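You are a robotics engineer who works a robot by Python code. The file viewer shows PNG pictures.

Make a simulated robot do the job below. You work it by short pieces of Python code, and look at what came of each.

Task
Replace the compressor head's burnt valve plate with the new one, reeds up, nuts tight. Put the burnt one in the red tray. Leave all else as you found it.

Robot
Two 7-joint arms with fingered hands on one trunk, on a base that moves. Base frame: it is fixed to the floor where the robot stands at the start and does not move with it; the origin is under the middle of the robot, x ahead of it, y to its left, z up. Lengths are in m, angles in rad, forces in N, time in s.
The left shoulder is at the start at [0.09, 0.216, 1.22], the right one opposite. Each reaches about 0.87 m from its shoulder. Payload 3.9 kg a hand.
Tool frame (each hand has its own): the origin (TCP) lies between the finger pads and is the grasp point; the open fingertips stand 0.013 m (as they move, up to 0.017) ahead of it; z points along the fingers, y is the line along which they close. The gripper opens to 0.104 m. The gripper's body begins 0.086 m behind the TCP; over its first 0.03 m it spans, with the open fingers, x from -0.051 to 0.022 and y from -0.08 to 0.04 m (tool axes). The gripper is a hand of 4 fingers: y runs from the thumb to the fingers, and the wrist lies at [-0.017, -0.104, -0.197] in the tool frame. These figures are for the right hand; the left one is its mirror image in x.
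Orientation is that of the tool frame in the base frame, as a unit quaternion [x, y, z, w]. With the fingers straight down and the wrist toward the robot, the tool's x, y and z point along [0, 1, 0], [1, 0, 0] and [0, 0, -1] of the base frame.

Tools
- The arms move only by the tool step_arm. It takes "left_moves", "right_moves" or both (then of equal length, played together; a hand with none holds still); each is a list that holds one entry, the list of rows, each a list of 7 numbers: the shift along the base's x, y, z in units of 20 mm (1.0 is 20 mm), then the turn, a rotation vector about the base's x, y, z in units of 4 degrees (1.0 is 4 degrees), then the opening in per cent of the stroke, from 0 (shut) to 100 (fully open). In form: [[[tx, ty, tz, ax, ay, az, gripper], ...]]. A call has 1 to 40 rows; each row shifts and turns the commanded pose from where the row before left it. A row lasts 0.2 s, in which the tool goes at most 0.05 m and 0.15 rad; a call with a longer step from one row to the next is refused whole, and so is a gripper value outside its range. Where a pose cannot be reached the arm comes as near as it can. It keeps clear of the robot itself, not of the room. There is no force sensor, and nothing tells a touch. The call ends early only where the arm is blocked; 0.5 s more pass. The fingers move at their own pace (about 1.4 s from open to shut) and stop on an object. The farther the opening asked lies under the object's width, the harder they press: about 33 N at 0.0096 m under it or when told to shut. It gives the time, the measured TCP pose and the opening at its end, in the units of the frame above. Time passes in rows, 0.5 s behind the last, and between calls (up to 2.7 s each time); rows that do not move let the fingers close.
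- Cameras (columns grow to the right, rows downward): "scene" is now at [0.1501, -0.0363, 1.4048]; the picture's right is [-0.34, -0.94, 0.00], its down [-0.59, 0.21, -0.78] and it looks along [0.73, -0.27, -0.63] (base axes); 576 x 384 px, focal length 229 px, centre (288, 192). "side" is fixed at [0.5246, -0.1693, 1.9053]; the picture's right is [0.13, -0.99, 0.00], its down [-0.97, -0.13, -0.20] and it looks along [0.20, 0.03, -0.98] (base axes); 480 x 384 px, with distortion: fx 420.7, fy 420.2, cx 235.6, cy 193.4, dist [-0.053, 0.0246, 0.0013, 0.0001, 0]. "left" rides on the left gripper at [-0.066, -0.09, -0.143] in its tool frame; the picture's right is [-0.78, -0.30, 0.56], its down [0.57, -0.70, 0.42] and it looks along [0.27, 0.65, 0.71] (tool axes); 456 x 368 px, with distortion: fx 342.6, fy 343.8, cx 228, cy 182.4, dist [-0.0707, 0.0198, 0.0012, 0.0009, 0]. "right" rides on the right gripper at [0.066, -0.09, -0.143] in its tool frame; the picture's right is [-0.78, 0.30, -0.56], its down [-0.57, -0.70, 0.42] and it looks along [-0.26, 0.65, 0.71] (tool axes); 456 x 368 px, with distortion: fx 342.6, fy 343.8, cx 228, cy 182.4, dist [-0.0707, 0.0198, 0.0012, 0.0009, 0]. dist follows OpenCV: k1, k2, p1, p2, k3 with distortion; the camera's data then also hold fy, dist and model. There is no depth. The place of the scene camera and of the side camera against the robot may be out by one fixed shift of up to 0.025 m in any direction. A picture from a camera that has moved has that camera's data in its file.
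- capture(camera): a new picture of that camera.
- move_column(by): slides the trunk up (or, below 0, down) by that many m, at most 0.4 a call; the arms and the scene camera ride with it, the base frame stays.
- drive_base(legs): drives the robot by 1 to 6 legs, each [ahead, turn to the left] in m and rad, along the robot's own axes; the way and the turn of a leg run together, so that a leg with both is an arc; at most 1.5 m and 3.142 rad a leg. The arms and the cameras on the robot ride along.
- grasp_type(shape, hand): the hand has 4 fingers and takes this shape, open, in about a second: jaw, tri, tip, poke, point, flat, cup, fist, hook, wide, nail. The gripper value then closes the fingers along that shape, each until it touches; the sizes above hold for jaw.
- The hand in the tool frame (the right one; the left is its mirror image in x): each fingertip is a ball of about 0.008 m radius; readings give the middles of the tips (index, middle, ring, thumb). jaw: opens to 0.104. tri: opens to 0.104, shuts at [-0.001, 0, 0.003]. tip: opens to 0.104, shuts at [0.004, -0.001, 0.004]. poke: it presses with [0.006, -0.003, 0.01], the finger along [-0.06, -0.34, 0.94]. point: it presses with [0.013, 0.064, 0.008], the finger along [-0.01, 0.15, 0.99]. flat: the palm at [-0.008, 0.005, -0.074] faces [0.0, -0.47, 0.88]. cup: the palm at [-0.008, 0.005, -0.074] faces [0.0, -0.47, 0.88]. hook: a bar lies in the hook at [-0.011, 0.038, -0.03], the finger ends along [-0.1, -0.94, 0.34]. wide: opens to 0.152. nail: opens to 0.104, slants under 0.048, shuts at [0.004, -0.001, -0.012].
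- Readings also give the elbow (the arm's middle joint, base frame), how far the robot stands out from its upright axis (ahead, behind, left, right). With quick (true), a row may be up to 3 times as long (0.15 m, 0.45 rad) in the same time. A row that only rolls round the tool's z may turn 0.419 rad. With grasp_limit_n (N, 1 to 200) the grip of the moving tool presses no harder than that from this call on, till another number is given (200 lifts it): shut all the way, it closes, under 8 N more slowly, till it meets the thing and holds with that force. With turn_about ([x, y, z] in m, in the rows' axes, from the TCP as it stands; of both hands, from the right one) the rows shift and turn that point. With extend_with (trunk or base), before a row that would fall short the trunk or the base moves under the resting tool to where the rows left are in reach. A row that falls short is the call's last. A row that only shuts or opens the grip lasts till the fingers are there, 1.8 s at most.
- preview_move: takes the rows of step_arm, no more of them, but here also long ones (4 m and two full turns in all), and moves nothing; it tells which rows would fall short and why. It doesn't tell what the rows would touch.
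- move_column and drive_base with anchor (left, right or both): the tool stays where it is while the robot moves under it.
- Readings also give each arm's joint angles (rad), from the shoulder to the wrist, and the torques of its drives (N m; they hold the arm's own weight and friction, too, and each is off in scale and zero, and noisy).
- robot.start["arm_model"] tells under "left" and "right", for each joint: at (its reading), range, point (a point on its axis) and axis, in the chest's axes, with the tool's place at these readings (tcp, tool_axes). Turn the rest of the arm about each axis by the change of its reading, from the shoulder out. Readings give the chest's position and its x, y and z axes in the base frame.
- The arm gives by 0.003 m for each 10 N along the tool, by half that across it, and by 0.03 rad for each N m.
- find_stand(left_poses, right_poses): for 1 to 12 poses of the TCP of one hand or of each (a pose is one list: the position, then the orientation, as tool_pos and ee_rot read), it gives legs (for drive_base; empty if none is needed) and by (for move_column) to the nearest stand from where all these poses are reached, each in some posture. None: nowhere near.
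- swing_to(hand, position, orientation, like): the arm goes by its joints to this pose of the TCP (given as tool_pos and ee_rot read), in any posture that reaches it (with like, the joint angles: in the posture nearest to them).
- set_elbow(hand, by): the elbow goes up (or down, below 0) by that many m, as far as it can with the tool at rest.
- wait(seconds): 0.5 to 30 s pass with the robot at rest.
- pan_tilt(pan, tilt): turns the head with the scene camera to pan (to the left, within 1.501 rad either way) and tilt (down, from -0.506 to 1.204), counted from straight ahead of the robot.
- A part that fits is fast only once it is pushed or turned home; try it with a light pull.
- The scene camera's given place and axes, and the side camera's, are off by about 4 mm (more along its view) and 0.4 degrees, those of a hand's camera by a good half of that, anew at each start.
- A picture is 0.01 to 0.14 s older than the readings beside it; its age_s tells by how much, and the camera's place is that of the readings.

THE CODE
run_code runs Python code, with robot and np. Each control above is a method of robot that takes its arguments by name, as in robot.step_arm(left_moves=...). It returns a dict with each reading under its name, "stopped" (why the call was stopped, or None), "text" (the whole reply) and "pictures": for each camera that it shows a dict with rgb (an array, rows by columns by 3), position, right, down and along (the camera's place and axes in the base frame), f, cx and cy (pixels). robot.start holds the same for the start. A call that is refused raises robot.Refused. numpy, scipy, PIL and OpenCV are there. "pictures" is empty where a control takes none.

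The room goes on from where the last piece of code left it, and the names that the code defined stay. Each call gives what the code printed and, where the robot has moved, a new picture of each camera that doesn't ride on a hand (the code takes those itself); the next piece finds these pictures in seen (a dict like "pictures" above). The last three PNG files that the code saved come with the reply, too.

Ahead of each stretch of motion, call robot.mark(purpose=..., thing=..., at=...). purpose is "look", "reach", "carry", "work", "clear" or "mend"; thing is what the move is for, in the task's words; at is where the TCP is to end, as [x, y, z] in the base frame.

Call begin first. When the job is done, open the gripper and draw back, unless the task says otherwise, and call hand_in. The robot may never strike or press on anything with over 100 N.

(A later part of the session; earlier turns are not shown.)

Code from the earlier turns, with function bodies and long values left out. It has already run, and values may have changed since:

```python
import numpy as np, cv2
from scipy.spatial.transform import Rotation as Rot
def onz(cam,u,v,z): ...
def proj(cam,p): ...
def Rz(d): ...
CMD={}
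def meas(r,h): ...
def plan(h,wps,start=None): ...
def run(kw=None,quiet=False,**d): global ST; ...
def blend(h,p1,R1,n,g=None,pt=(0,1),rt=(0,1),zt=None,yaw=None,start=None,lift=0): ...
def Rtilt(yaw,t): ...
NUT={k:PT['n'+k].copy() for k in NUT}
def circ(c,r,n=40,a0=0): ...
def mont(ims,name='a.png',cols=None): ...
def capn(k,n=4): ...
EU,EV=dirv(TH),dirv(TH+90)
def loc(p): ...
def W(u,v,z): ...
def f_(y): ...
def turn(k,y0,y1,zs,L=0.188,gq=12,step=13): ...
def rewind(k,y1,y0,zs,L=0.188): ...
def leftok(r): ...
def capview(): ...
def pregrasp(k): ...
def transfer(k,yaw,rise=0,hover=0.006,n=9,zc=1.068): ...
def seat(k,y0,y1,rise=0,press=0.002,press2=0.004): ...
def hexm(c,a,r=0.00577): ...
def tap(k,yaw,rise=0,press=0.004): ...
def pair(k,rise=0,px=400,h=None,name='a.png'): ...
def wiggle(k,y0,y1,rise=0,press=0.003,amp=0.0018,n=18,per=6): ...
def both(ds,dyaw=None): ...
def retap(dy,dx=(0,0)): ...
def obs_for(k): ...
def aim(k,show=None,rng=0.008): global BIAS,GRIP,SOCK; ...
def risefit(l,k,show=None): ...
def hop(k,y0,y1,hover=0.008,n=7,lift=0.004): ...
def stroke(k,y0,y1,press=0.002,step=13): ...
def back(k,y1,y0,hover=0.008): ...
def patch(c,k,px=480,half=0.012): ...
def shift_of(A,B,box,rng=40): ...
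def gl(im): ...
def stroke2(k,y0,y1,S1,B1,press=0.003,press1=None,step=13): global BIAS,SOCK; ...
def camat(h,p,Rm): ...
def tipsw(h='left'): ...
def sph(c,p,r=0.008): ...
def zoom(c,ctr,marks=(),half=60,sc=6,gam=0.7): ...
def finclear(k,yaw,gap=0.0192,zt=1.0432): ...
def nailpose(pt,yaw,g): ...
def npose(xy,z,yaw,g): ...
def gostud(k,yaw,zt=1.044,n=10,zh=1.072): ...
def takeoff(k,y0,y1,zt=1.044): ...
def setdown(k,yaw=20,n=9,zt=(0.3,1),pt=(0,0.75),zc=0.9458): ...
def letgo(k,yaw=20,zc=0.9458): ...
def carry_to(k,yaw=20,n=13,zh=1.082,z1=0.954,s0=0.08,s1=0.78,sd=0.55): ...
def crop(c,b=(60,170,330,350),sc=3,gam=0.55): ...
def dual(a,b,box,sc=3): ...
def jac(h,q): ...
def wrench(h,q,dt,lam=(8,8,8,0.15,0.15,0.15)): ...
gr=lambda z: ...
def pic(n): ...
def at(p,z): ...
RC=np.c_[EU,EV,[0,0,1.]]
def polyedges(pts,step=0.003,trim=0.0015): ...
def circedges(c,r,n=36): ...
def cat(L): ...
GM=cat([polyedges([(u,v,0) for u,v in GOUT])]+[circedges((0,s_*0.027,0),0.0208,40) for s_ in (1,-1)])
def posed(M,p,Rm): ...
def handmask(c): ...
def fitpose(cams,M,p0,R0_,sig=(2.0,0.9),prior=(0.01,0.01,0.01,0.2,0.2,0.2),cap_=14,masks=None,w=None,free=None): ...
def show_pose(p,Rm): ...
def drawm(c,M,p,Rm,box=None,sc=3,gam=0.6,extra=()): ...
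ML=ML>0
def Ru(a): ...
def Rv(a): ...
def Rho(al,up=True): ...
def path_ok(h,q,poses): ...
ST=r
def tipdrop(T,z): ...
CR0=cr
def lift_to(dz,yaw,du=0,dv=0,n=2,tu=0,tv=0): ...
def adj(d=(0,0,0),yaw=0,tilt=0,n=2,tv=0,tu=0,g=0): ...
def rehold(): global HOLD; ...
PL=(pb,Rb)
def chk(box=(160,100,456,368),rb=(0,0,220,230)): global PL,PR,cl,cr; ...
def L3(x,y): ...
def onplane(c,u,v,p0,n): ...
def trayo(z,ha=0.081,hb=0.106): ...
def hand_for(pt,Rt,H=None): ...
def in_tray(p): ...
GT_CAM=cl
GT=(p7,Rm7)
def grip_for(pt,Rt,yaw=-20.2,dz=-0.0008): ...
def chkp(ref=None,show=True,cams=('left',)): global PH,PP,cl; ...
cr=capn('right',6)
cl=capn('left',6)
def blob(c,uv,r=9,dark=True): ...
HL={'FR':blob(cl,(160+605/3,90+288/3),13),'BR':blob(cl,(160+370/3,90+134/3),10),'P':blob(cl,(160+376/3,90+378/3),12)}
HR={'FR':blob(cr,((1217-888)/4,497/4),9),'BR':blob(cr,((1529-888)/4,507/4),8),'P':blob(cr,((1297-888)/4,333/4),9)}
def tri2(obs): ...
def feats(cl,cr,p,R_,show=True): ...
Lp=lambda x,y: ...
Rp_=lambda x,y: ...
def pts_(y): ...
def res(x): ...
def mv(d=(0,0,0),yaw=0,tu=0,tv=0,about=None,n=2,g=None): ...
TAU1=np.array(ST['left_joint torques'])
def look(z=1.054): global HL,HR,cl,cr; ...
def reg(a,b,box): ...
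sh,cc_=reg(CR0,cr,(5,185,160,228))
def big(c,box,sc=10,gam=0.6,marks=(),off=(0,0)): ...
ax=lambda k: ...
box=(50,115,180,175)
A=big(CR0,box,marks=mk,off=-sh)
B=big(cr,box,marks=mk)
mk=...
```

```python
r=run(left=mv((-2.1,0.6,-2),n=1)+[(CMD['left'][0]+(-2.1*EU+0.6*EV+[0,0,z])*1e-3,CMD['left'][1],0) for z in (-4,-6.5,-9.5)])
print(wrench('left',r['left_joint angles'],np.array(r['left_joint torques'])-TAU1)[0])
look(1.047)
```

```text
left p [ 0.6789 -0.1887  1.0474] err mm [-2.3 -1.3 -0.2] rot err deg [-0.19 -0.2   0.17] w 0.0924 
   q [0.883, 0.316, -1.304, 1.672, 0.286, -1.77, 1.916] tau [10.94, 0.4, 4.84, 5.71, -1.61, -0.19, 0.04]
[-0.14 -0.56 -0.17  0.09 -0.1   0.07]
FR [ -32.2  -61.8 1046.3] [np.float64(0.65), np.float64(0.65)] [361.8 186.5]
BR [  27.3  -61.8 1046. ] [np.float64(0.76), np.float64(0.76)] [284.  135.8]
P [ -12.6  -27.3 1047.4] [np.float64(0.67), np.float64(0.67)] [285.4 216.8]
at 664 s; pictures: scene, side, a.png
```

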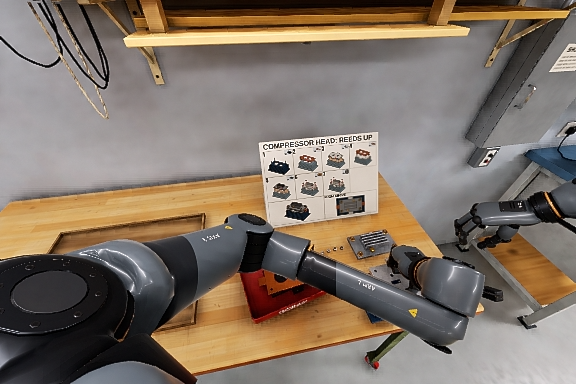

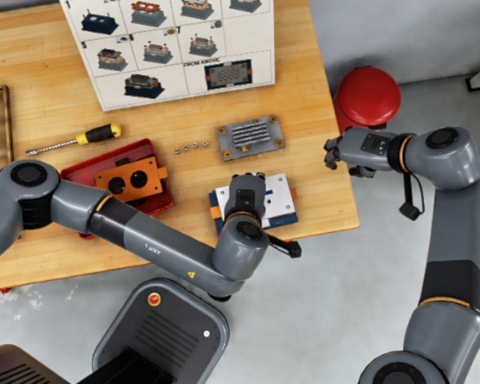

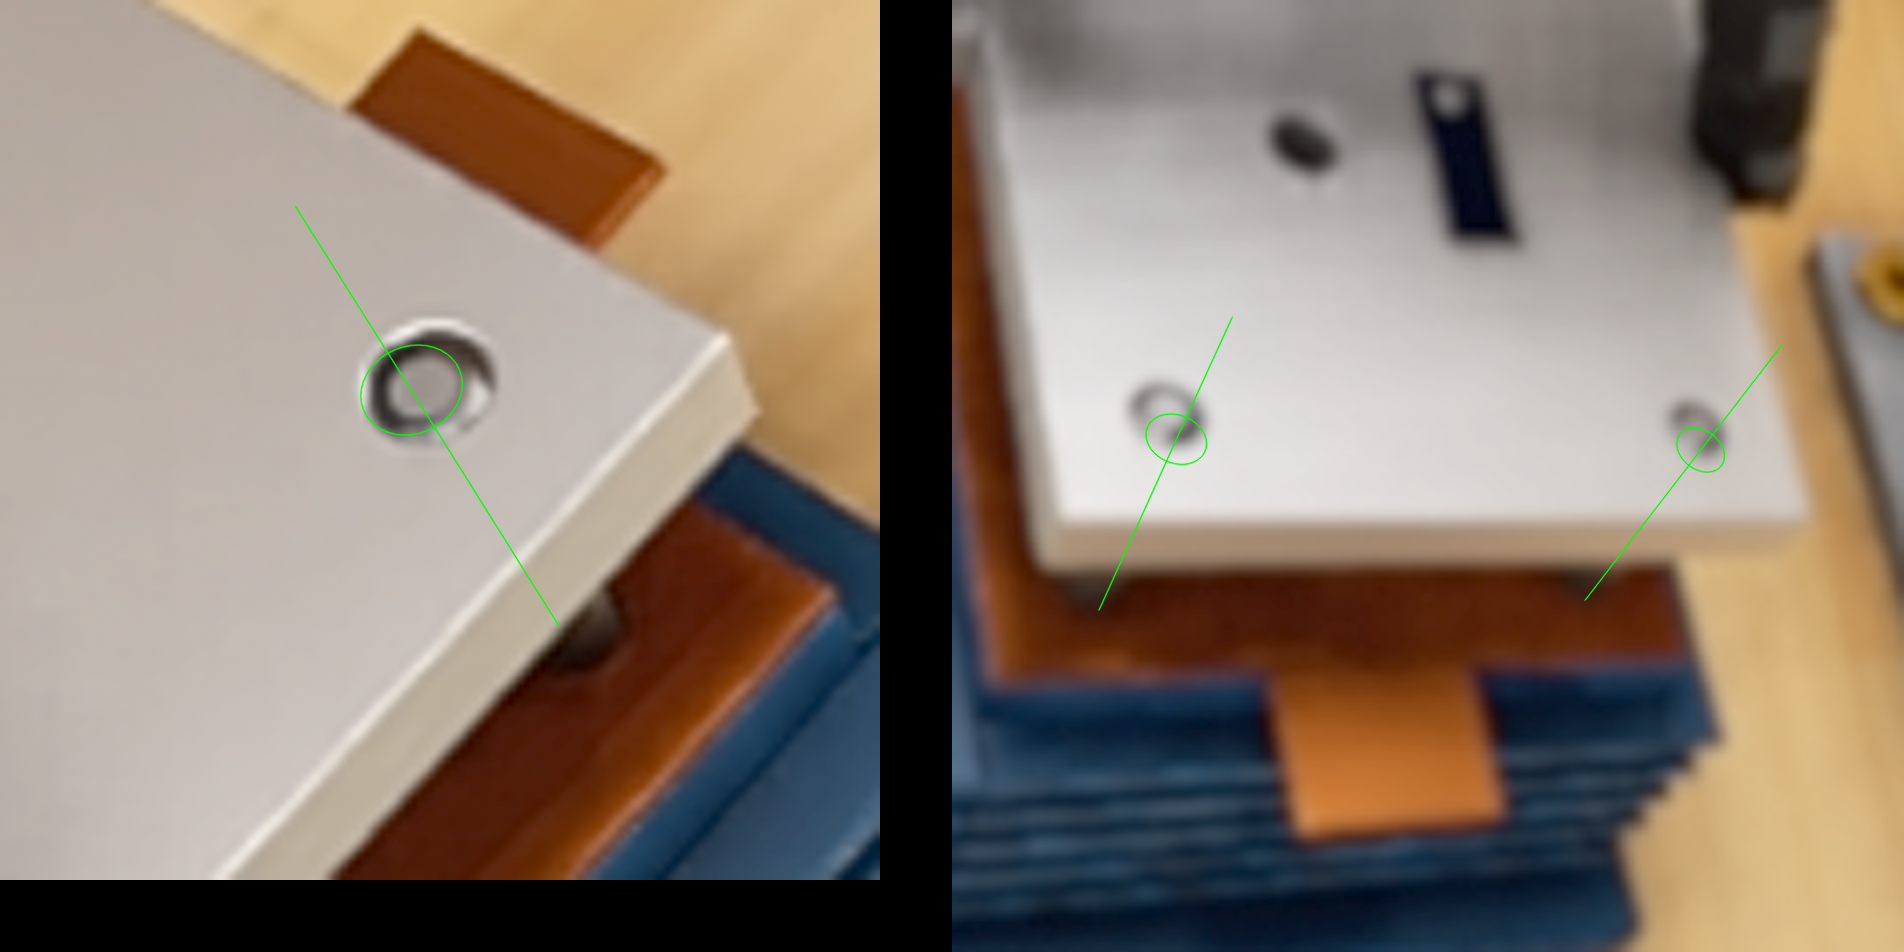

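```python
r=run(left=mv((0.5,0.2,-10),tu=-1.3,about=W(0,0,1.043),n=3))
print(wrench('left',r['left_joint angles'],np.array(r['left_joint torques'])-TAU1)[0])
cl=capn('left',3);cr=capn('right',3)
print(blob(cl,HL['P'][0],12)[0])
mont([big(cl,(160,90,456,368),sc=3,gam=0.8),big(cr,(0,0,220,230),sc=4,gam=0.8)],'a.png')
```

```text
left p [ 0.6808 -0.1872  1.038 ] err mm [-0.7 -0.3  0.6] rot err deg [-0.1  -0.1   0.16] w 0.0924 
   q [0.866, 0.319, -1.318, 1.665, 0.26, -1.74, 1.934] tau [10.05, 0.84, 4.64, 6.49, -1.66, -0.24, 0.05]
[-0.68  1.24  0.31 -0.13 -0.12  0.  ]
[285.4163 216.8521]
at 665 s; pictures: scene, side, a.png
```

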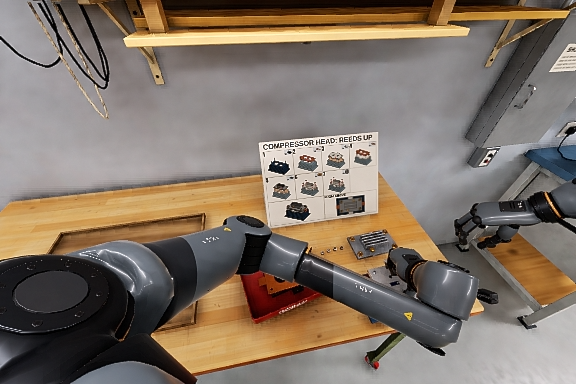

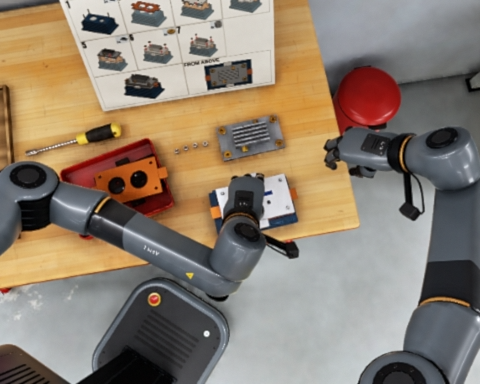

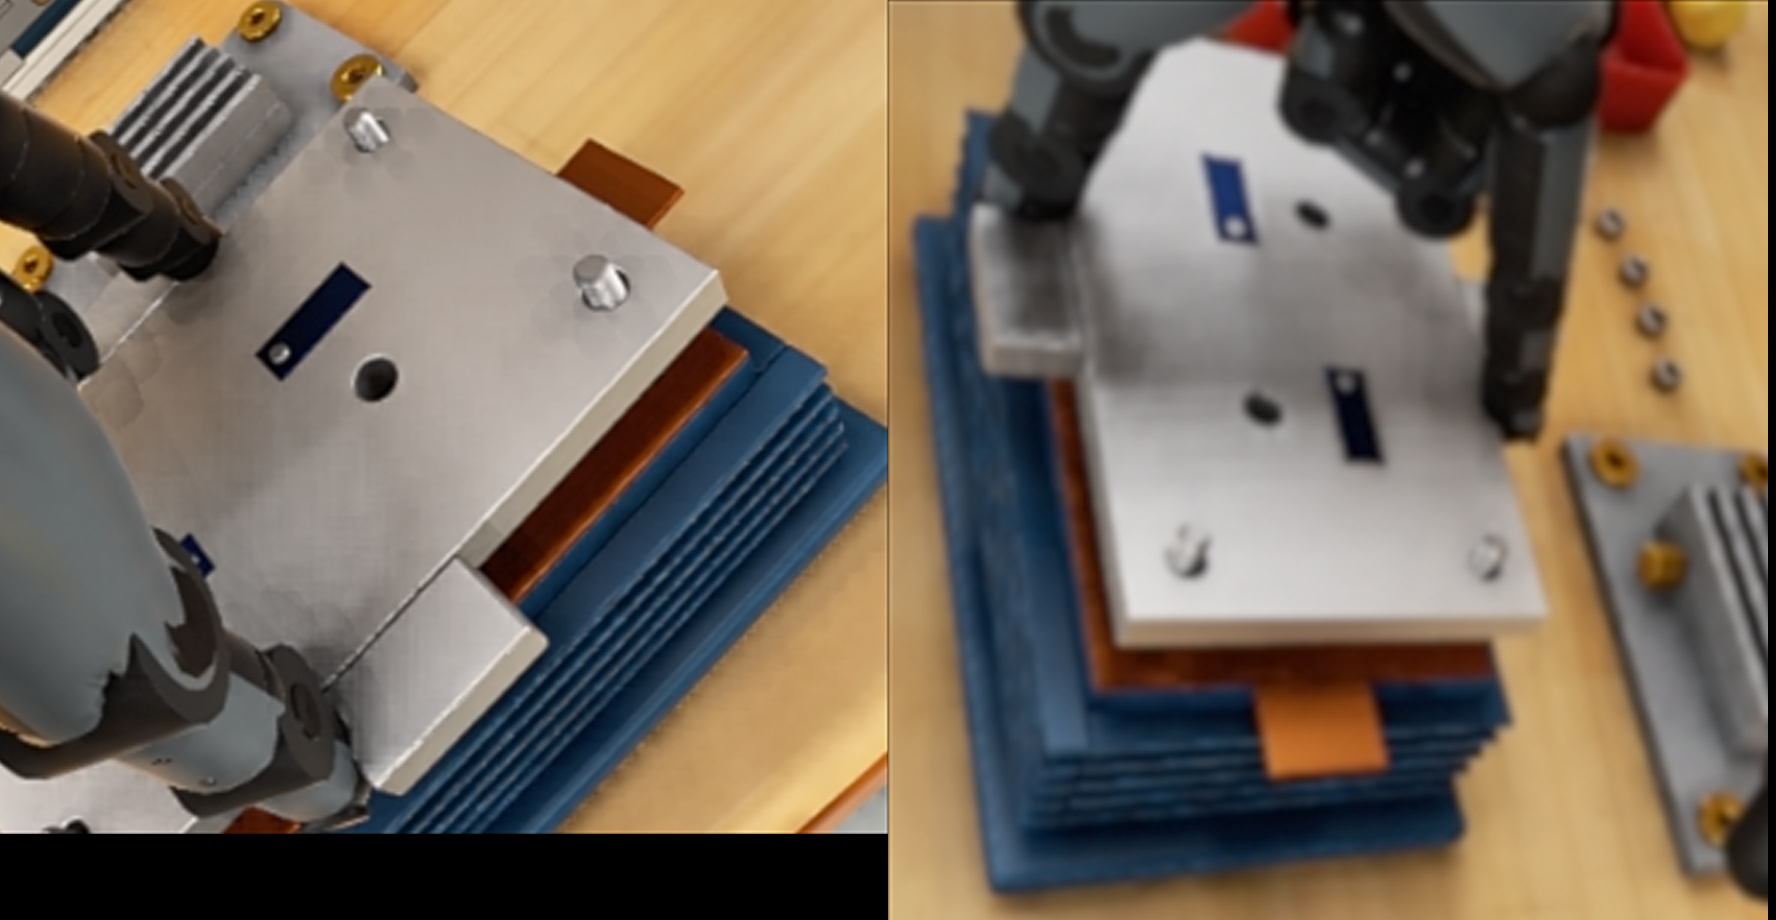

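```python
r=run(left=mv((0,0,-22),tu=-0.3,about=W(0,0,1.034),n=5))
print(wrench('left',r['left_joint angles'],np.array(r['left_joint torques'])-TAU1)[0])
cl=capn('left',3);cr=capn('right',3)
print(blob(cl,HL['P'][0],12)[0])
mont([big(cl,(160,90,456,368),sc=3,gam=0.8),big(cr,(0,0,220,230),sc=4,gam=0.8)],'a.png')
```

```text
left p [ 0.6808 -0.1872  1.019 ] err mm [-0.7 -0.3  3.6] rot err deg [-0.38 -0.09  0.07] w 0.0924 
   q [0.843, 0.312, -1.34, 1.625, 0.234, -1.691, 1.95] tau [8.55, 0.41, 3.71, 4.43, -0.66, -0.02, -0.09]
[ 0.04 -1.29 -5.57  0.24 -0.01  0.05]
[285.1043 216.6543]
at 666 s; pictures: scene, side, a.png
```

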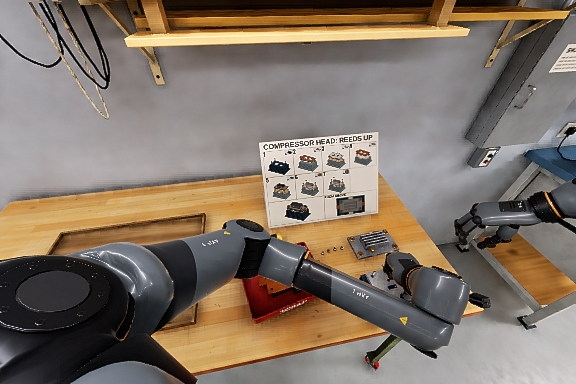

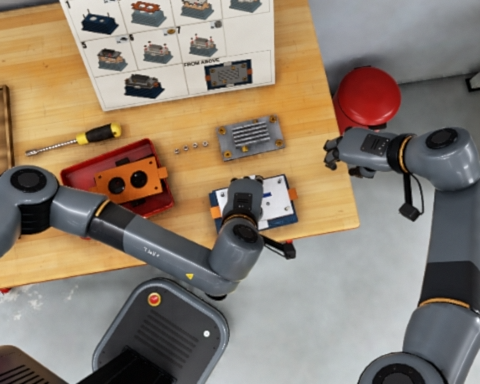

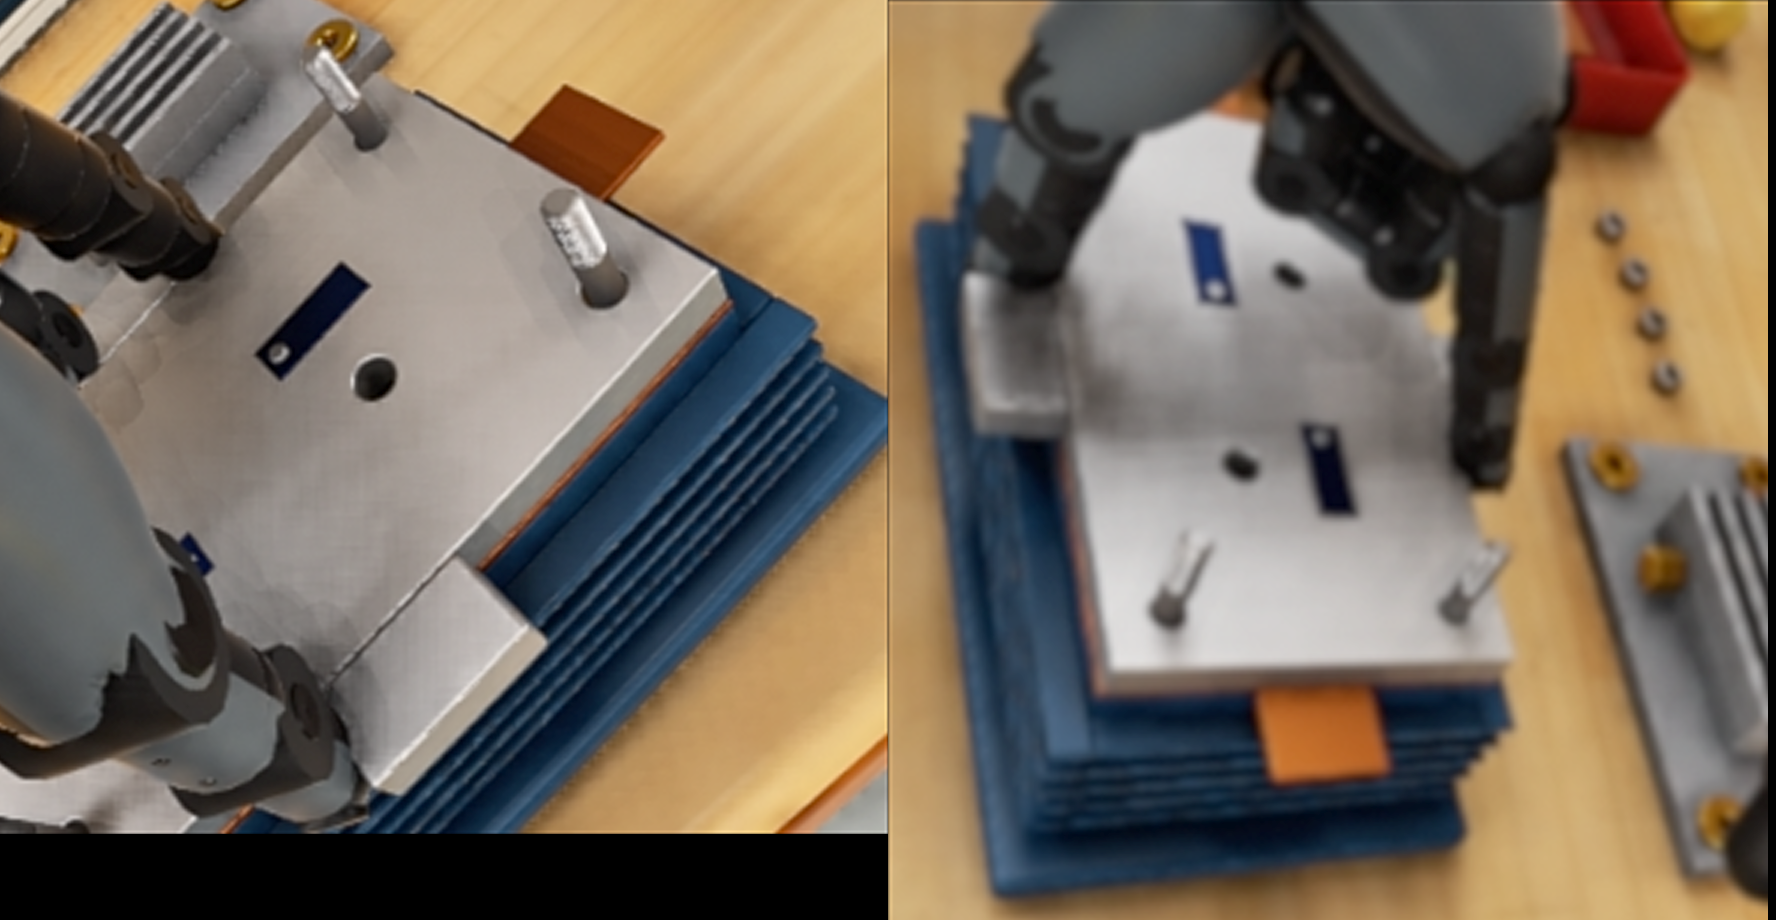

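```python
p0_,R0c,_=CMD['left']
robot.mark(purpose='clear',thing='new valve plate',at=list(map(float,p0_+[0,0,0.05])))
p1=p0_+[0,0,0.003]
r=run(left=[(p1,R0c,0),(p1,R0c,100),(p1,R0c,100),(p1+[0,0,0.012],R0c,100),(p1+[0,0,0.032],R0c,100),(p1+[0,0,0.048],R0c,100)])
SEAT_L=capn('left',4);SEAT_R=capn('right',6)
pg_,Rg_=GT
GOFF=np.array([0.0,-0.008,0.001])
Rgg=Rg_@Rtilt(0,1.0);PG=pg_+Rg_@GOFF
robot.mark(purpose='reach',thing='upper gasket',at=list(map(float,PG)))
pth=blend('left',PG+0.03*Rg_[:,2],Rgg,12,g=100,zt=(0.4,1),lift=0.004)
r=run(left=pth)
r=robot.grasp_type(shape='tri',hand='left');ST=r;CMD['left'][2]=100
cl=capn('left',6)
p7,Rm7,s=fitpose([cl],GM,*GT,masks=[ML],sig=(3,1.8,0.9));print(in_tray(p7),np.round(np.degrees(Rot.from_matrix(Rz(-29.5)@Rm7).as_rotvec()),1),s)
pj,Rj,s=fitpose([cl,GT_CAM],GM,p7,Rm7,masks=[ML,ML],sig=(1.8,0.9));print(in_tray(pj),np.round(np.degrees(Rot.from_matrix(Rz(-29.5)@Rj).as_rotvec()),1),s)
for t in tipsw()[[0,1,3]]: print(np.round(Rj.T@(t-pj)*1e3,1))
mont([drawm(cl,GM,pj,Rj,sc=3)],'a.png')
mont([big(SEAT_L,(160,90,456,368),sc=3,gam=0.8),big(SEAT_R,(0,0,220,230),sc=4,gam=0.8)],'b.png')
```

```text
left p [ 0.6825 -0.187   1.0662] err mm [ 1.  -0.1 -0.2] rot err deg [-0.22 -0.08  0.07] w 0.0948 
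   q [0.887, 0.337, -1.278, 1.724, 0.281, -1.792, 1.913] tau [9.84, 0.69, 4.16, 5.04, -1.04, -0.21, 0.02]
left p [0.7054 0.0922 0.9965] err mm [0.9 0.1 0.6] rot err deg [0.02 0.27 0.14] w 0.095 
   q [0.346, 1.086, -1.22, 2.239, 0.019, -1.583, 2.208] tau [5.29, 4.94, 2.96, 5.95, -1.12, -0.29, -0.05]
[ -0.1 -29.7 964.4] [-7.8 -0.7 -8.6] 16.671678040035392
[ -0.1 -29.3 964.8] [-7.5 -0.4 -8.4] 33.42790384056645
[ 55.6 -20.2  28.4]
[54.4  3.1 27.8]
[-58.5  -9.5  28.1]
at 678 s; pictures: scene, side, a.png, b.png
```

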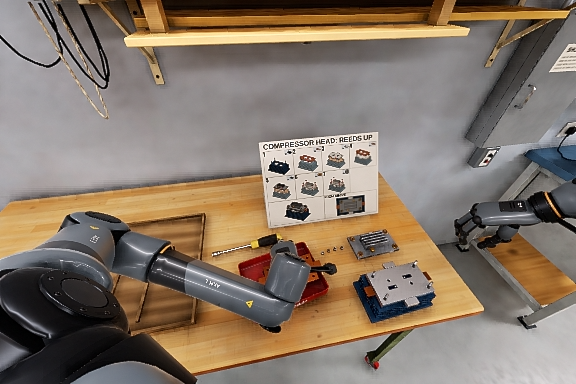

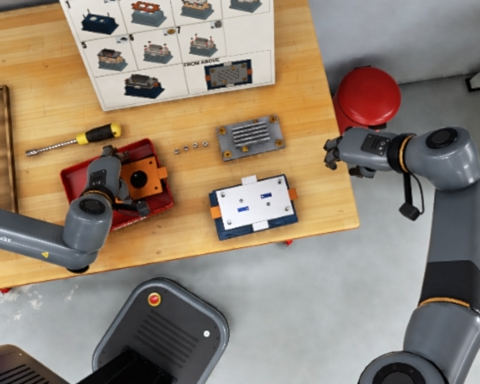

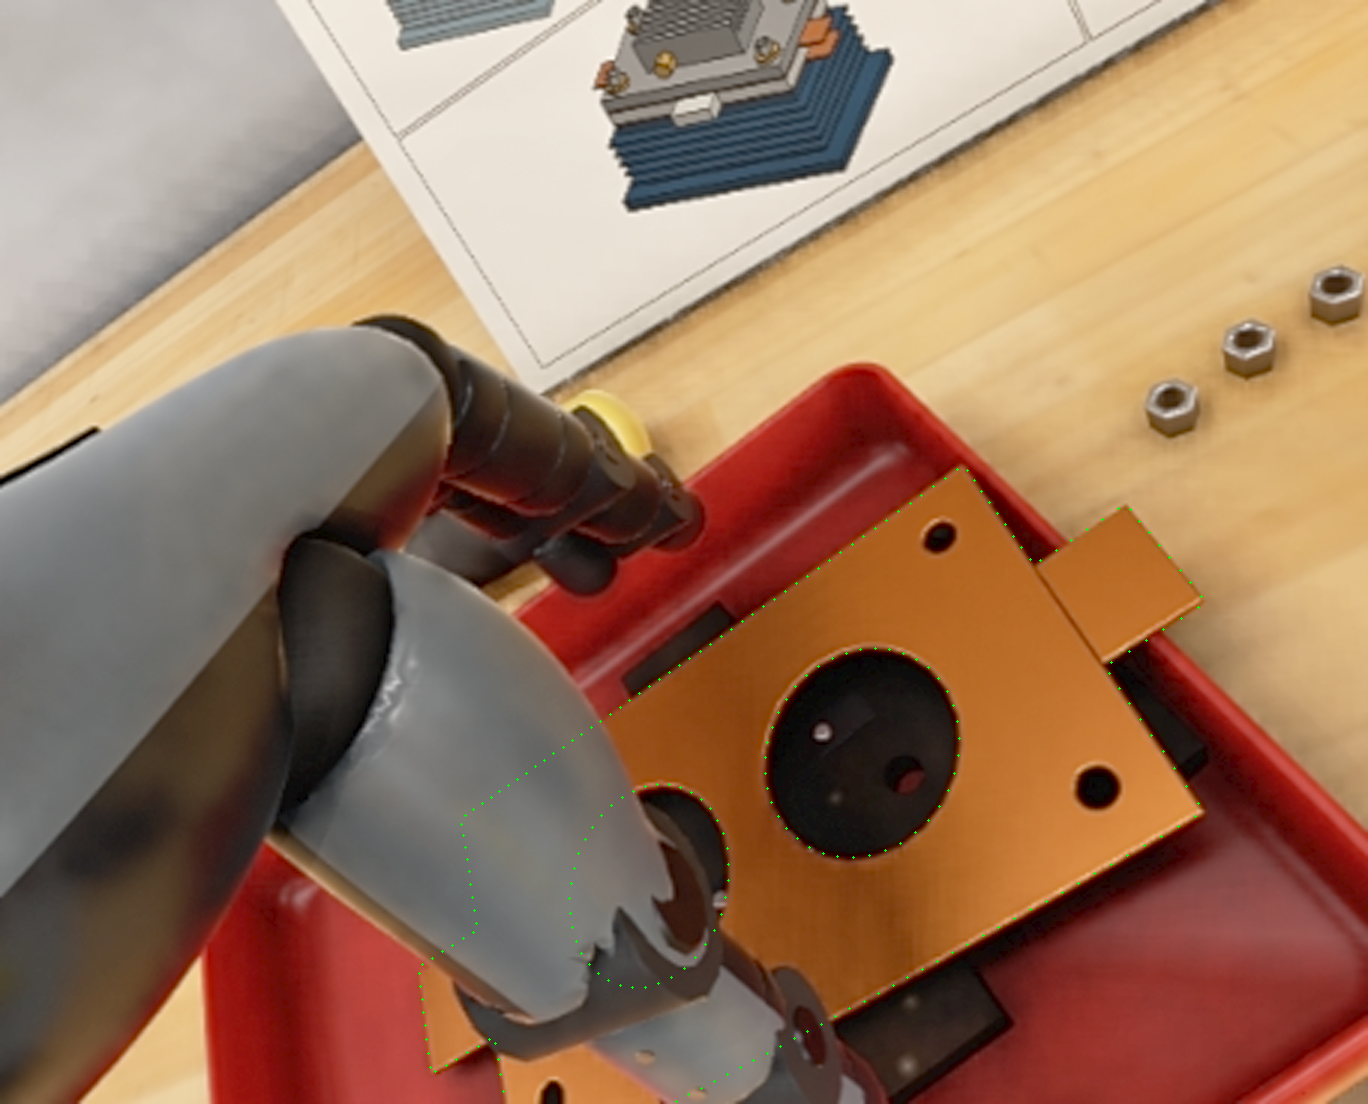

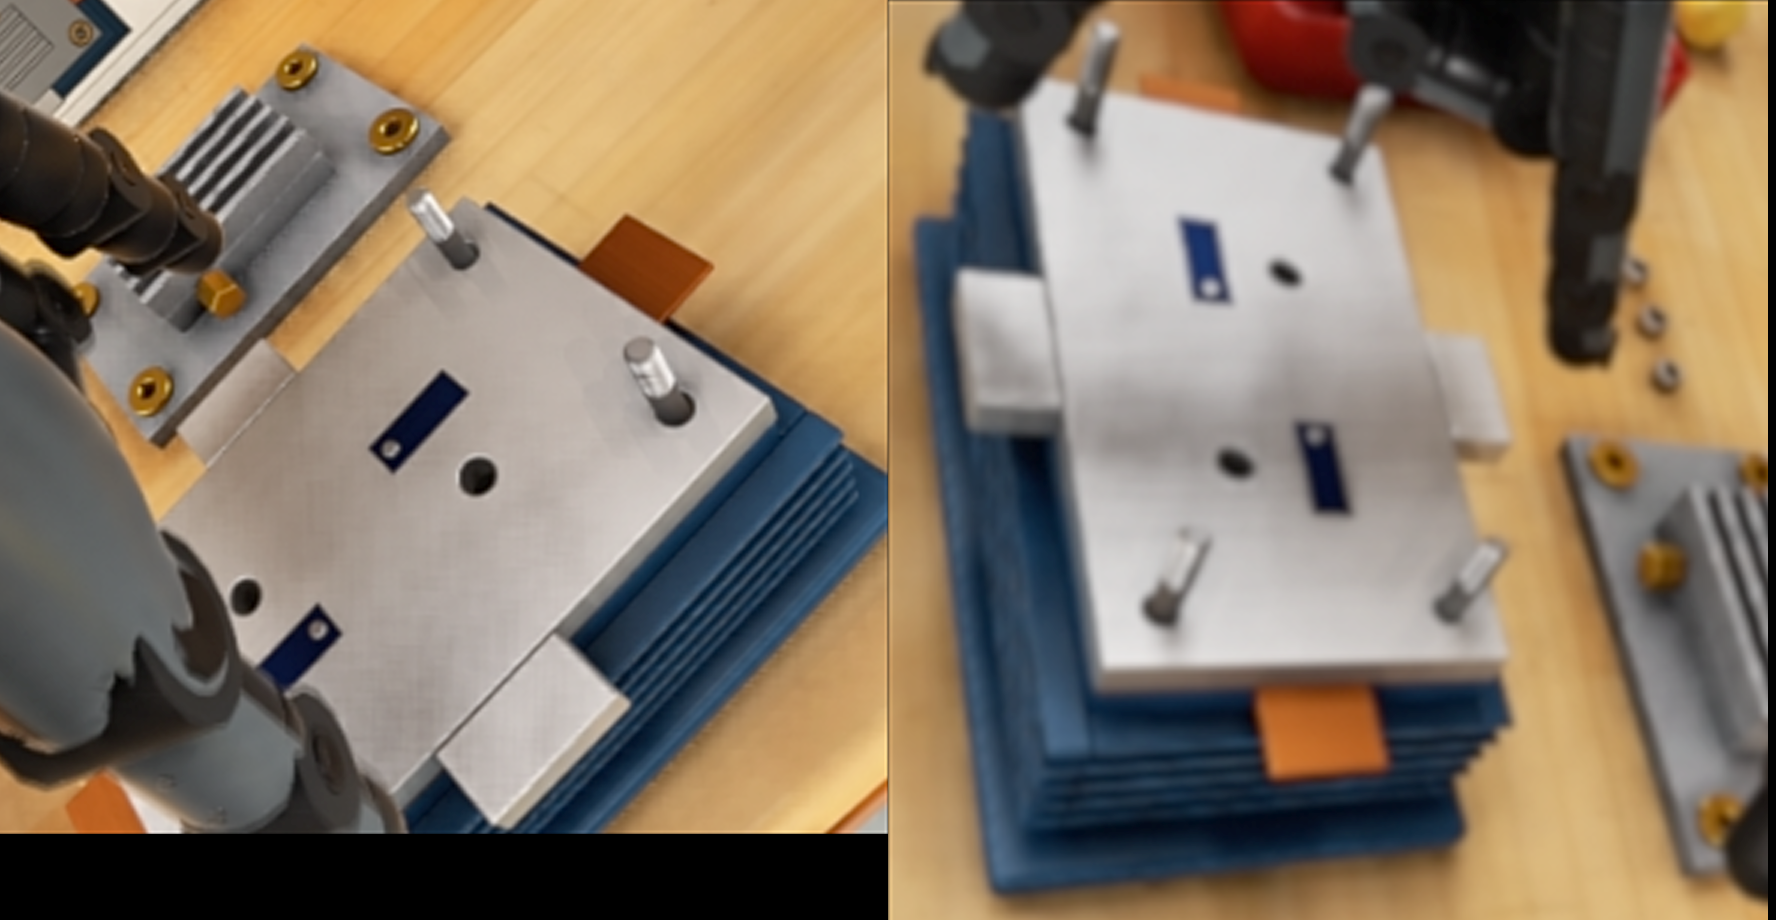

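```python
GT=(pj,Rj);p0_,R0c,_=CMD['left']
pG=p0_+Rj@np.array([0,0,-0.0306])
r=run(left=plan('left',[dict(p=pG+0.011*Rj[:,2],n=2),dict(p=pG,n=2)]))
for t in tipsw()[[0,1,3]]: print(np.round(Rj.T@(t-pj)*1e3,1),round(t[2],4))
TAU1=np.array(ST['left_joint torques'])
r=run(dict(grasp_limit_n=6),left=[(pG,R0c,0),(pG,R0c,0),(pG,R0c,0)])
print(r['left_fingertips'],r['left_width'])
cl=capn('left',4)
p7,Rm7,s=fitpose([cl],GM,*GT,masks=[ML],sig=(3,1.8,0.9));print(in_tray(p7),np.round(np.degrees(Rot.from_matrix(Rz(-29.5)@Rm7).as_rotvec()),1),s)
for t in tipsw()[[0,1,3]]: print(np.round(Rm7.T@(t-p7)*1e3,1))
print(wrench('left',r['left_joint angles'],np.array(r['left_joint torques'])-TAU1)[0])
pm,Rm=meas(ST,'left');HOLD=(Rm.T@(p7-pm),Rm.T@Rm7)
mont([drawm(cl,GM,p7,Rm7,sc=3)],'a.png')
```

```text
left p [0.7045 0.0882 0.9651] err mm [-1.9 -0.4 -0.4] rot err deg [0.02 0.27 0.24] w 0.0959 
   q [0.333, 1.028, -1.25, 2.14, -0.024, -1.536, 2.222] tau [5.57, 4.95, 3.0, 6.37, -1.01, -0.3, -0.03]
[ 53.2 -19.5  -3.1] 0.9651
[57.9  4.1 -3.5] 0.9618
[-60.9  -8.8  -3.4] 0.9615
left p [0.7035 0.0884 0.9675] err mm [-2.9 -0.2  2. ] rot err deg [-0.01  0.43  0.14] w 0.0828 
   q [0.335, 1.03, -1.248, 2.143, -0.021, -1.536, 2.222] tau [5.18, 5.66, 3.21, 5.2, -1.1, -0.38, -0.04]
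[[-0.0124, 0.0519, 0.0047], [0.011, 0.048, 0.0044], [0.0307, -0.0071, -0.0566], [-0.0001, -0.0482, 0.0033]] 0.0828
[ -1.4 -28.2 965.1] [-6.5 -0.8 -8.1] 16.604525586451196
[ 50.6 -20.8  -2.1]
[46.7  2.6 -2. ]
[-49.5  -8.5  -2.8]
[ 2.22 -0.41 -2.12 -0.05 -0.07 -0.06]
at 683 s; pictures: scene, side, a.png
```

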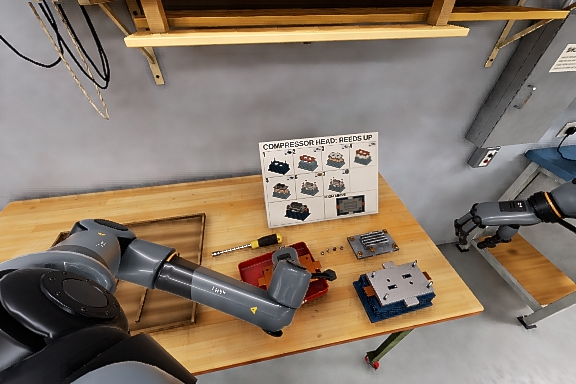

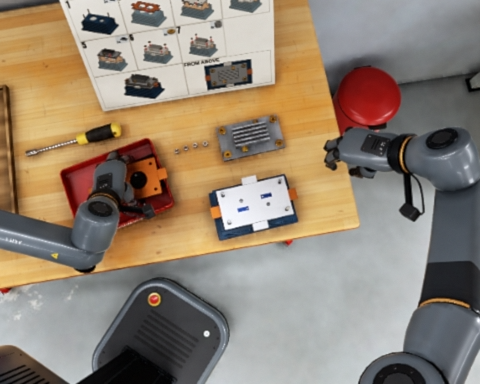

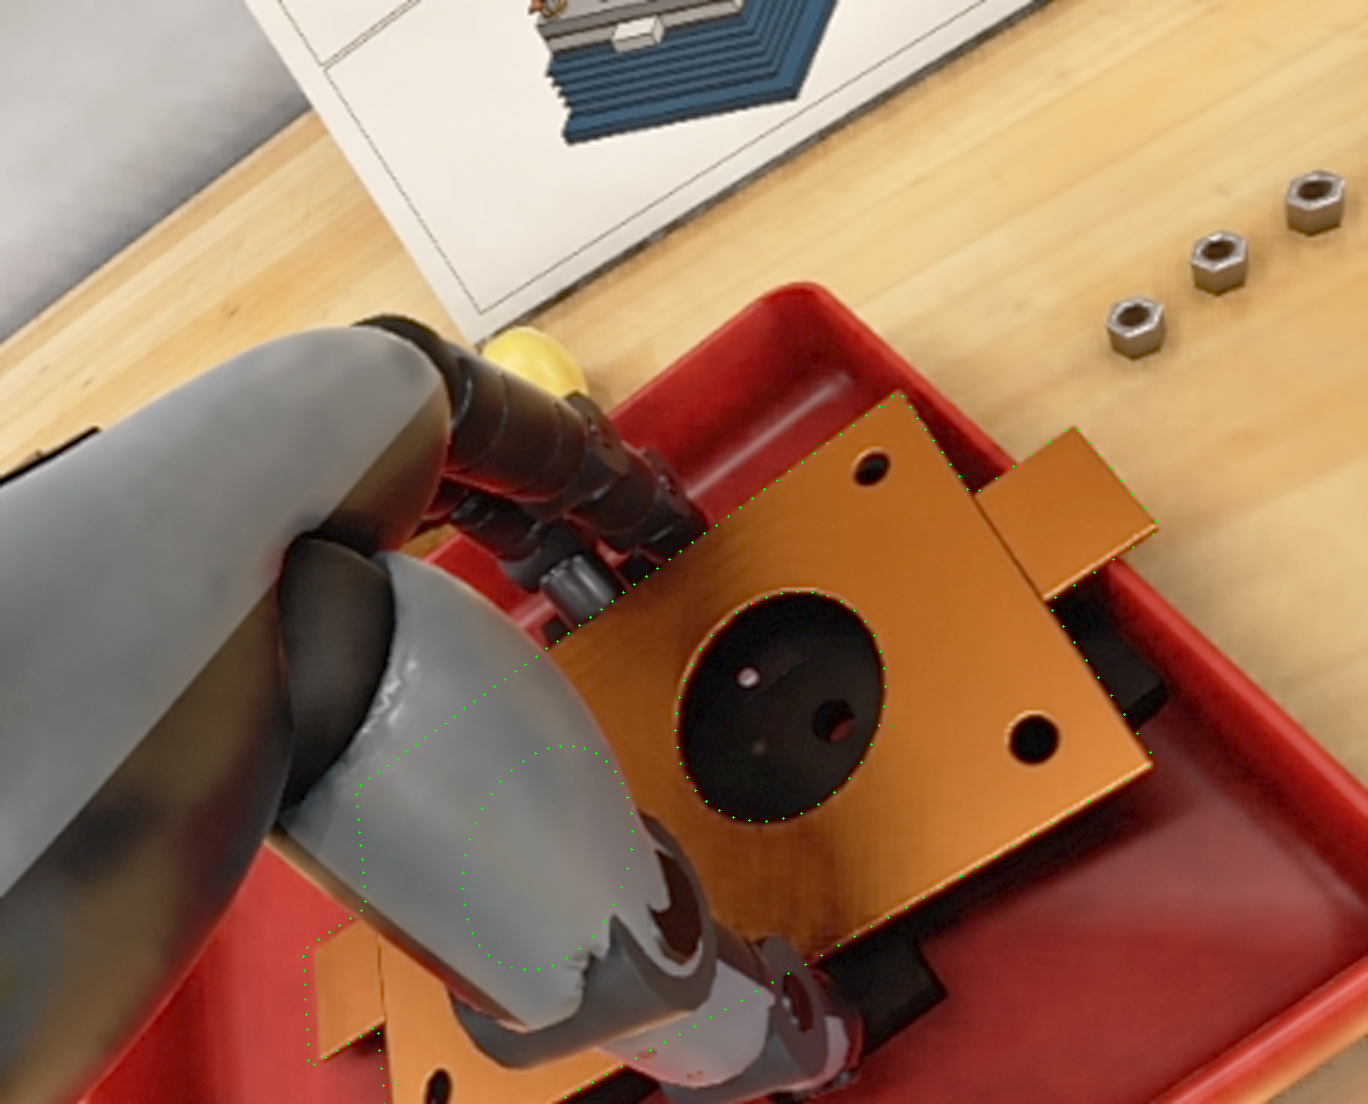

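```python
robot.mark(purpose='carry',thing='upper gasket',at=list(map(float,W(0,-0.008,1.028))))
c_prev=cl
r=run(left=[(pG+[0,0,z],R0c,0) for z in (0.006,0.014,0.024)])
def chkg(show=True):
    global cl,HOLD,PL
    r=ST;print(r['left_fingertips'],r['left_width'])
    pm,Rm=meas(ST,'left');cl=capn('left',4)
    p,R_,s=fitpose([cl],GM,pm+Rm@HOLD[0],Rm@HOLD[1],masks=[ML],sig=(3,1.8,0.9))
    print('in hand d',np.round(R_.T@(p-pm-Rm@HOLD[0])*1e3,1),np.round(np.degrees(Rot.from_matrix((Rm@HOLD[1]).T@R_).as_rotvec()),2),s,show_pose(p,R_))
    HOLD=(Rm.T@(p-pm),Rm.T@R_);PL=(p,R_)
    if show: mont([drawm(cl,GM,p,R_,sc=3)],'a.png')
chkg()
mont([dual(c_prev,cl,(100,110,420,368),sc=3)],'b.png')
```

```text
left p [0.7055 0.0892 0.9897] err mm [-0.9  0.6  0.2] rot err deg [0.02 0.27 0.14] w 0.0827 
   q [0.351, 1.063, -1.229, 2.21, 0.012, -1.576, 2.21] tau [6.24, 4.86, 3.31, 6.33, -1.36, -0.31, -0.05]
[[-0.0106, 0.0492, 0.0057], [0.011, 0.048, 0.0044], [0.03, -0.0052, -0.0635], [-0.0008, -0.0482, 0.0027]] 0.0827
in hand d [-3.1  0.4  0.5] [-1.87  0.63  0.12] 16.412413613005363 (array([117.8, 264.5, 987.7]), array([-8.37, -0.79,  0.59]))
at 684 s; pictures: scene, side, a.png, b.png
```

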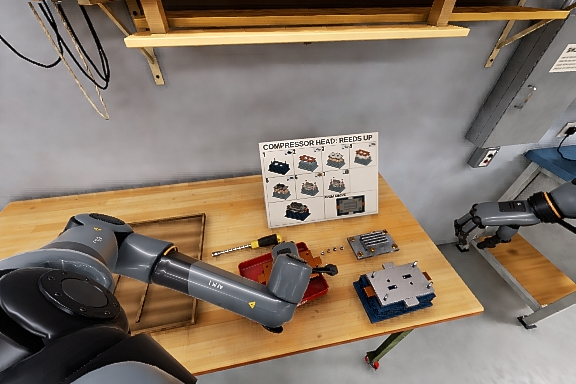

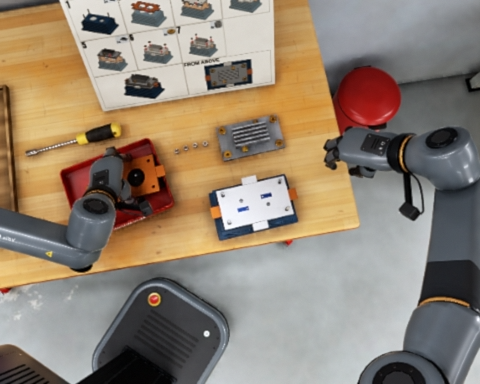

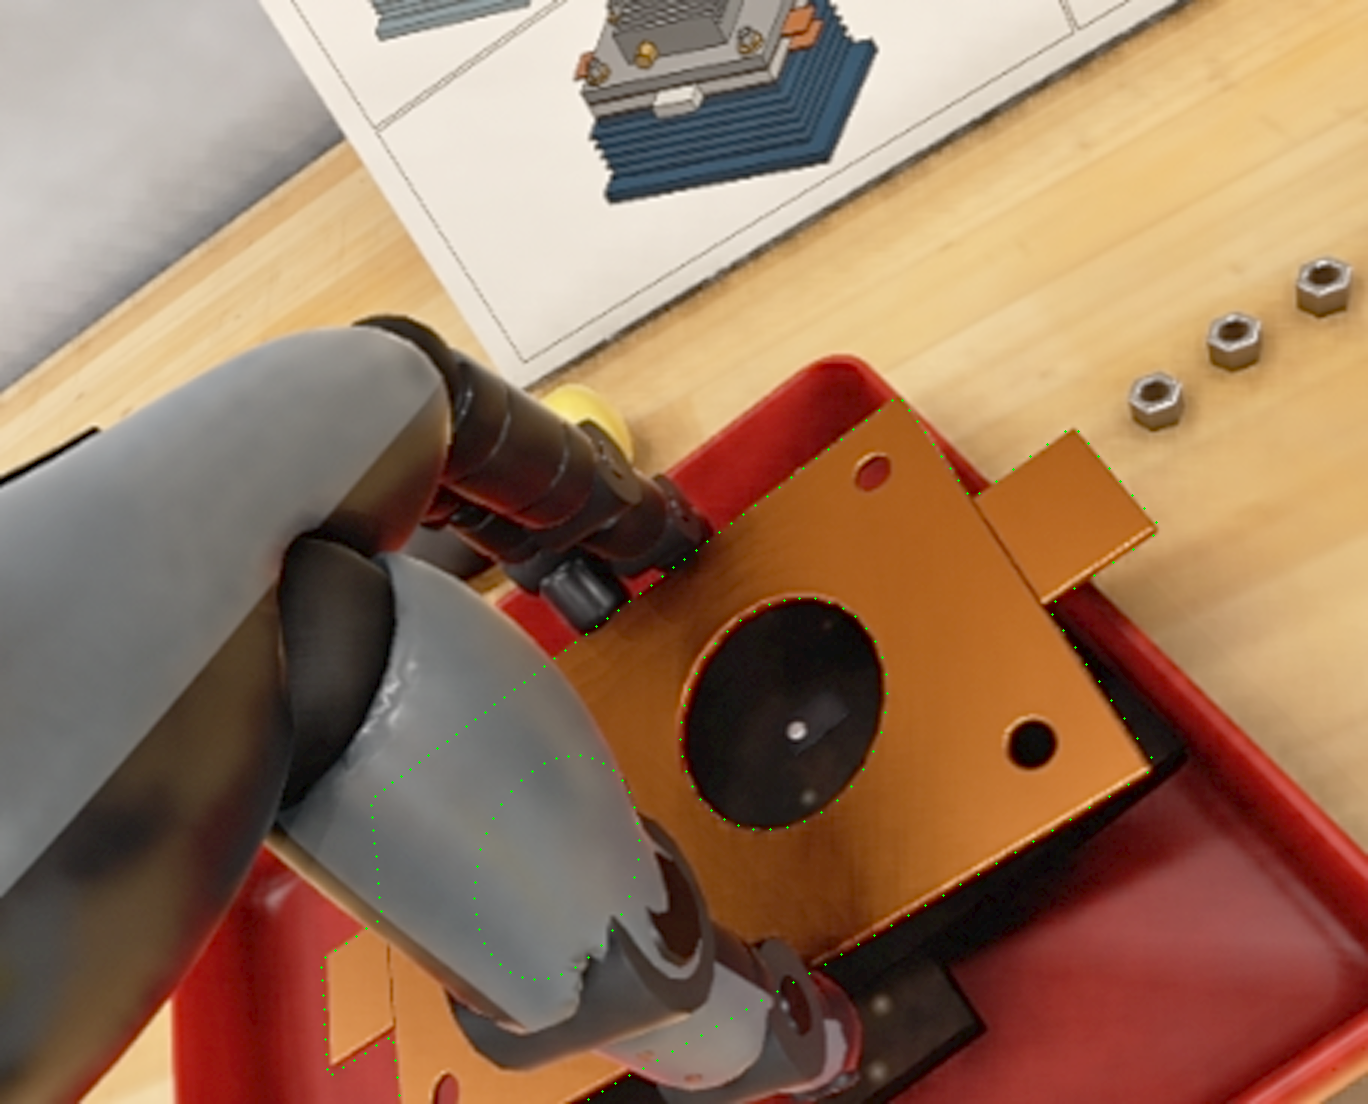

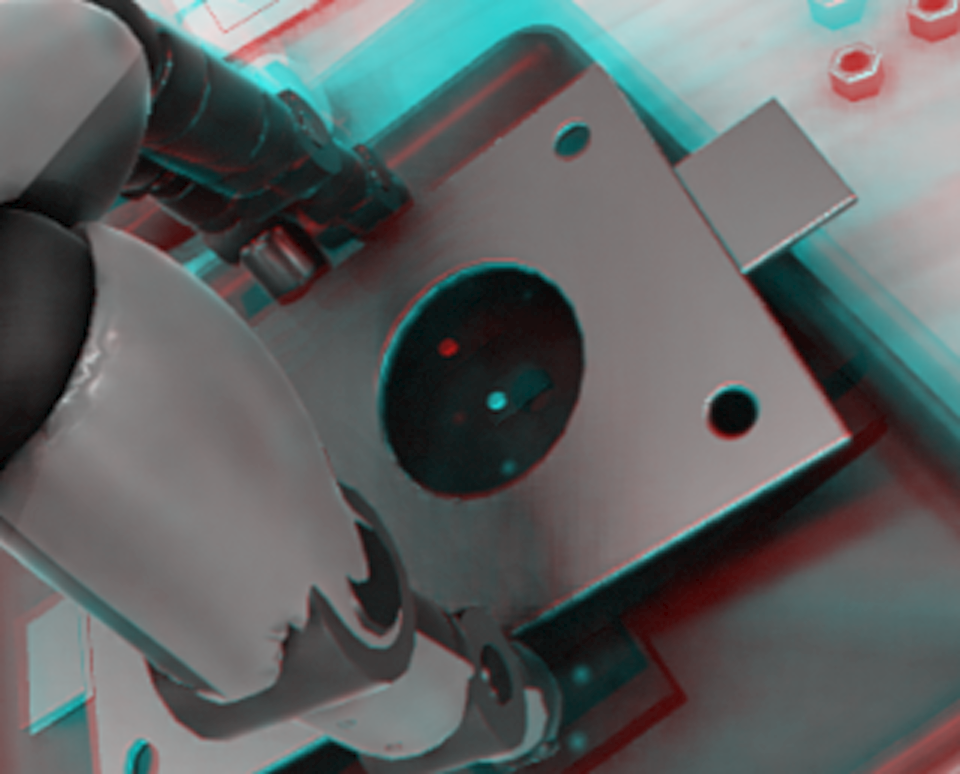

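```python
Rt=Ru(0.7)@RC;pt=W(-0.001,0.0005,1.0495)
phG,RhG=hand_for(pt,Rt,HOLD)
pth=blend('left',phG+[0,0,0.013],RhG,15,g=0,zt=(-0.05,0.45),pt=(0.05,1),rt=(0,0.8))+[(phG+[0,0,0.005],RhG,0),(phG,RhG,0)]
for p_,R_,g in pth: print(np.round(loc(p_+R_@HOLD[0])*1e3).astype(int),end=' ')
r=run(left=pth)
chkg(show=False)
cr=capn('right',6)
pb,Rb,s=fitpose([cl,cr],GM,*PL,masks=[ML,None],sig=(3,1.8,0.9));print('B',show_pose(pb,Rb),s)
mont([drawm(cl,GM,pb,Rb,box=(100,90,456,368),sc=3,gam=0.8),drawm(cr,GM,pb,Rb,box=(0,0,200,230),sc=4,gam=0.8)],'a.png')
```

```text
[ 118  262 1000] [ 113  252 1012] [ 107  238 1025] [  99  220 1037] [  89  200 1049] [  79  177 1058] [  68  153 1062] [  57  129 1062] [  46  105 1062] [  36   81 1062] [  26   59 1062] [  17   39 1062] [   9   23 1062] [   3    9 1062] [  -1    0 1062] [  -1    0 1054] [  -1    0 1050] left p [ 0.6871 -0.201   1.0503] err mm [-1.3 -0.9  0.2] rot err deg [-0.33 -0.04  0.14] w 0.0831 
   q [1.059, 0.192, -1.367, 1.456, 0.543, -1.894, 2.196] tau [10.61, 0.79, 4.79, 3.82, -1.3, -0.4, -0.07]
[[-0.0109, 0.0503, 0.0063], [0.011, 0.048, 0.0044], [0.0299, -0.0041, -0.0651], [-0.0006, -0.048, 0.0022]] 0.0831
in hand d [ 2.7 -0.  -0.5] [ 0.   -0.17  0.44] 16.4926710226084 (array([   0.1,    0.1, 1049.1]), array([ 0.38, -0.1 ,  0.59]))
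B (array([   1.5,   -0.2, 1046. ]), array([-2.33,  0.1 , -1.16])) 30.440297422219242
at 688 s; pictures: scene, side
```

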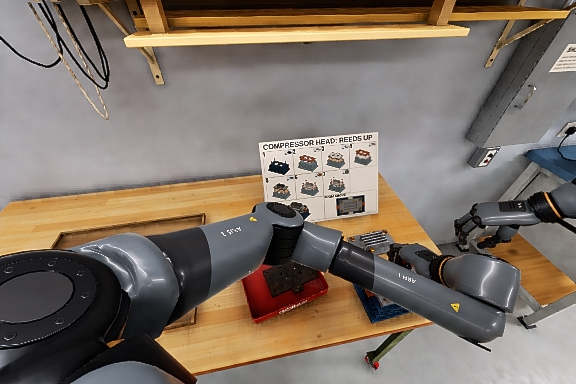

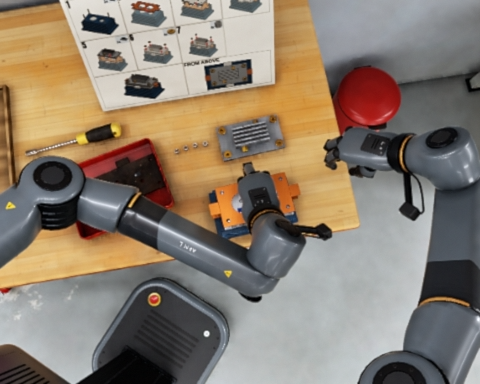

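```python
def studlines_R(cr):
    sh,cc_=reg(CR0,cr,(5,185,160,228))
    # stud axes as read in CR0 (picture px), moved by the registration
    base={'FR':np.array([[67.3,150.0],[76.9,135.0]]),'BR':np.array([[141.0,151.0],[151.6,138.0]])}
    return sh,cc_
sh,cc_=studlines_R(cr);print(sh,cc_)
ax=lambda k:np.array([at(NUT[k],1.012),at(NUT[k],1.06)])
def lookg():
    global cl,cr
    cl=capn('left',6);cr=capn('right',6);sh,cc_=reg(CR0,cr,(5,185,160,228))
    mk=[proj(cr,m) for m in (ax('FR'),ax('BR'),circ(at(NUT['FR'],1.0425),0.003),circ(at(NUT['BR'],1.0425),0.003))]
    box=(50,115,180,175)
    mont([big(CR0,box,marks=mk,off=-sh,sc=8),big(cr,box,marks=mk,sc=8)],'a.png',cols=1)
    ims=[]
    for k in ('FR','BR','FL'):
        mk=[proj(cl,m) for m in (ax(k),circ(at(NUT[k],1.0425),0.003))]
        u,v=np.ravel(proj(cl,at(NUT[k],1.038))).astype(int);u=int(np.clip(u,30,426));v=int(np.clip(v,35,333))
        ims.append(big(cl,(u-30,v-35,u+30,v+35),sc=10,marks=mk))
    mont(ims,'b.png')
    mont([big(cl,(100,90,456,368),sc=2),big(cr,(0,0,200,230),sc=3)],'c.png')
lookg()
```

```text
[-0.6881 -0.4655] 0.9866681724699898
at 688 s; pictures: a.png, b.png, c.png
```

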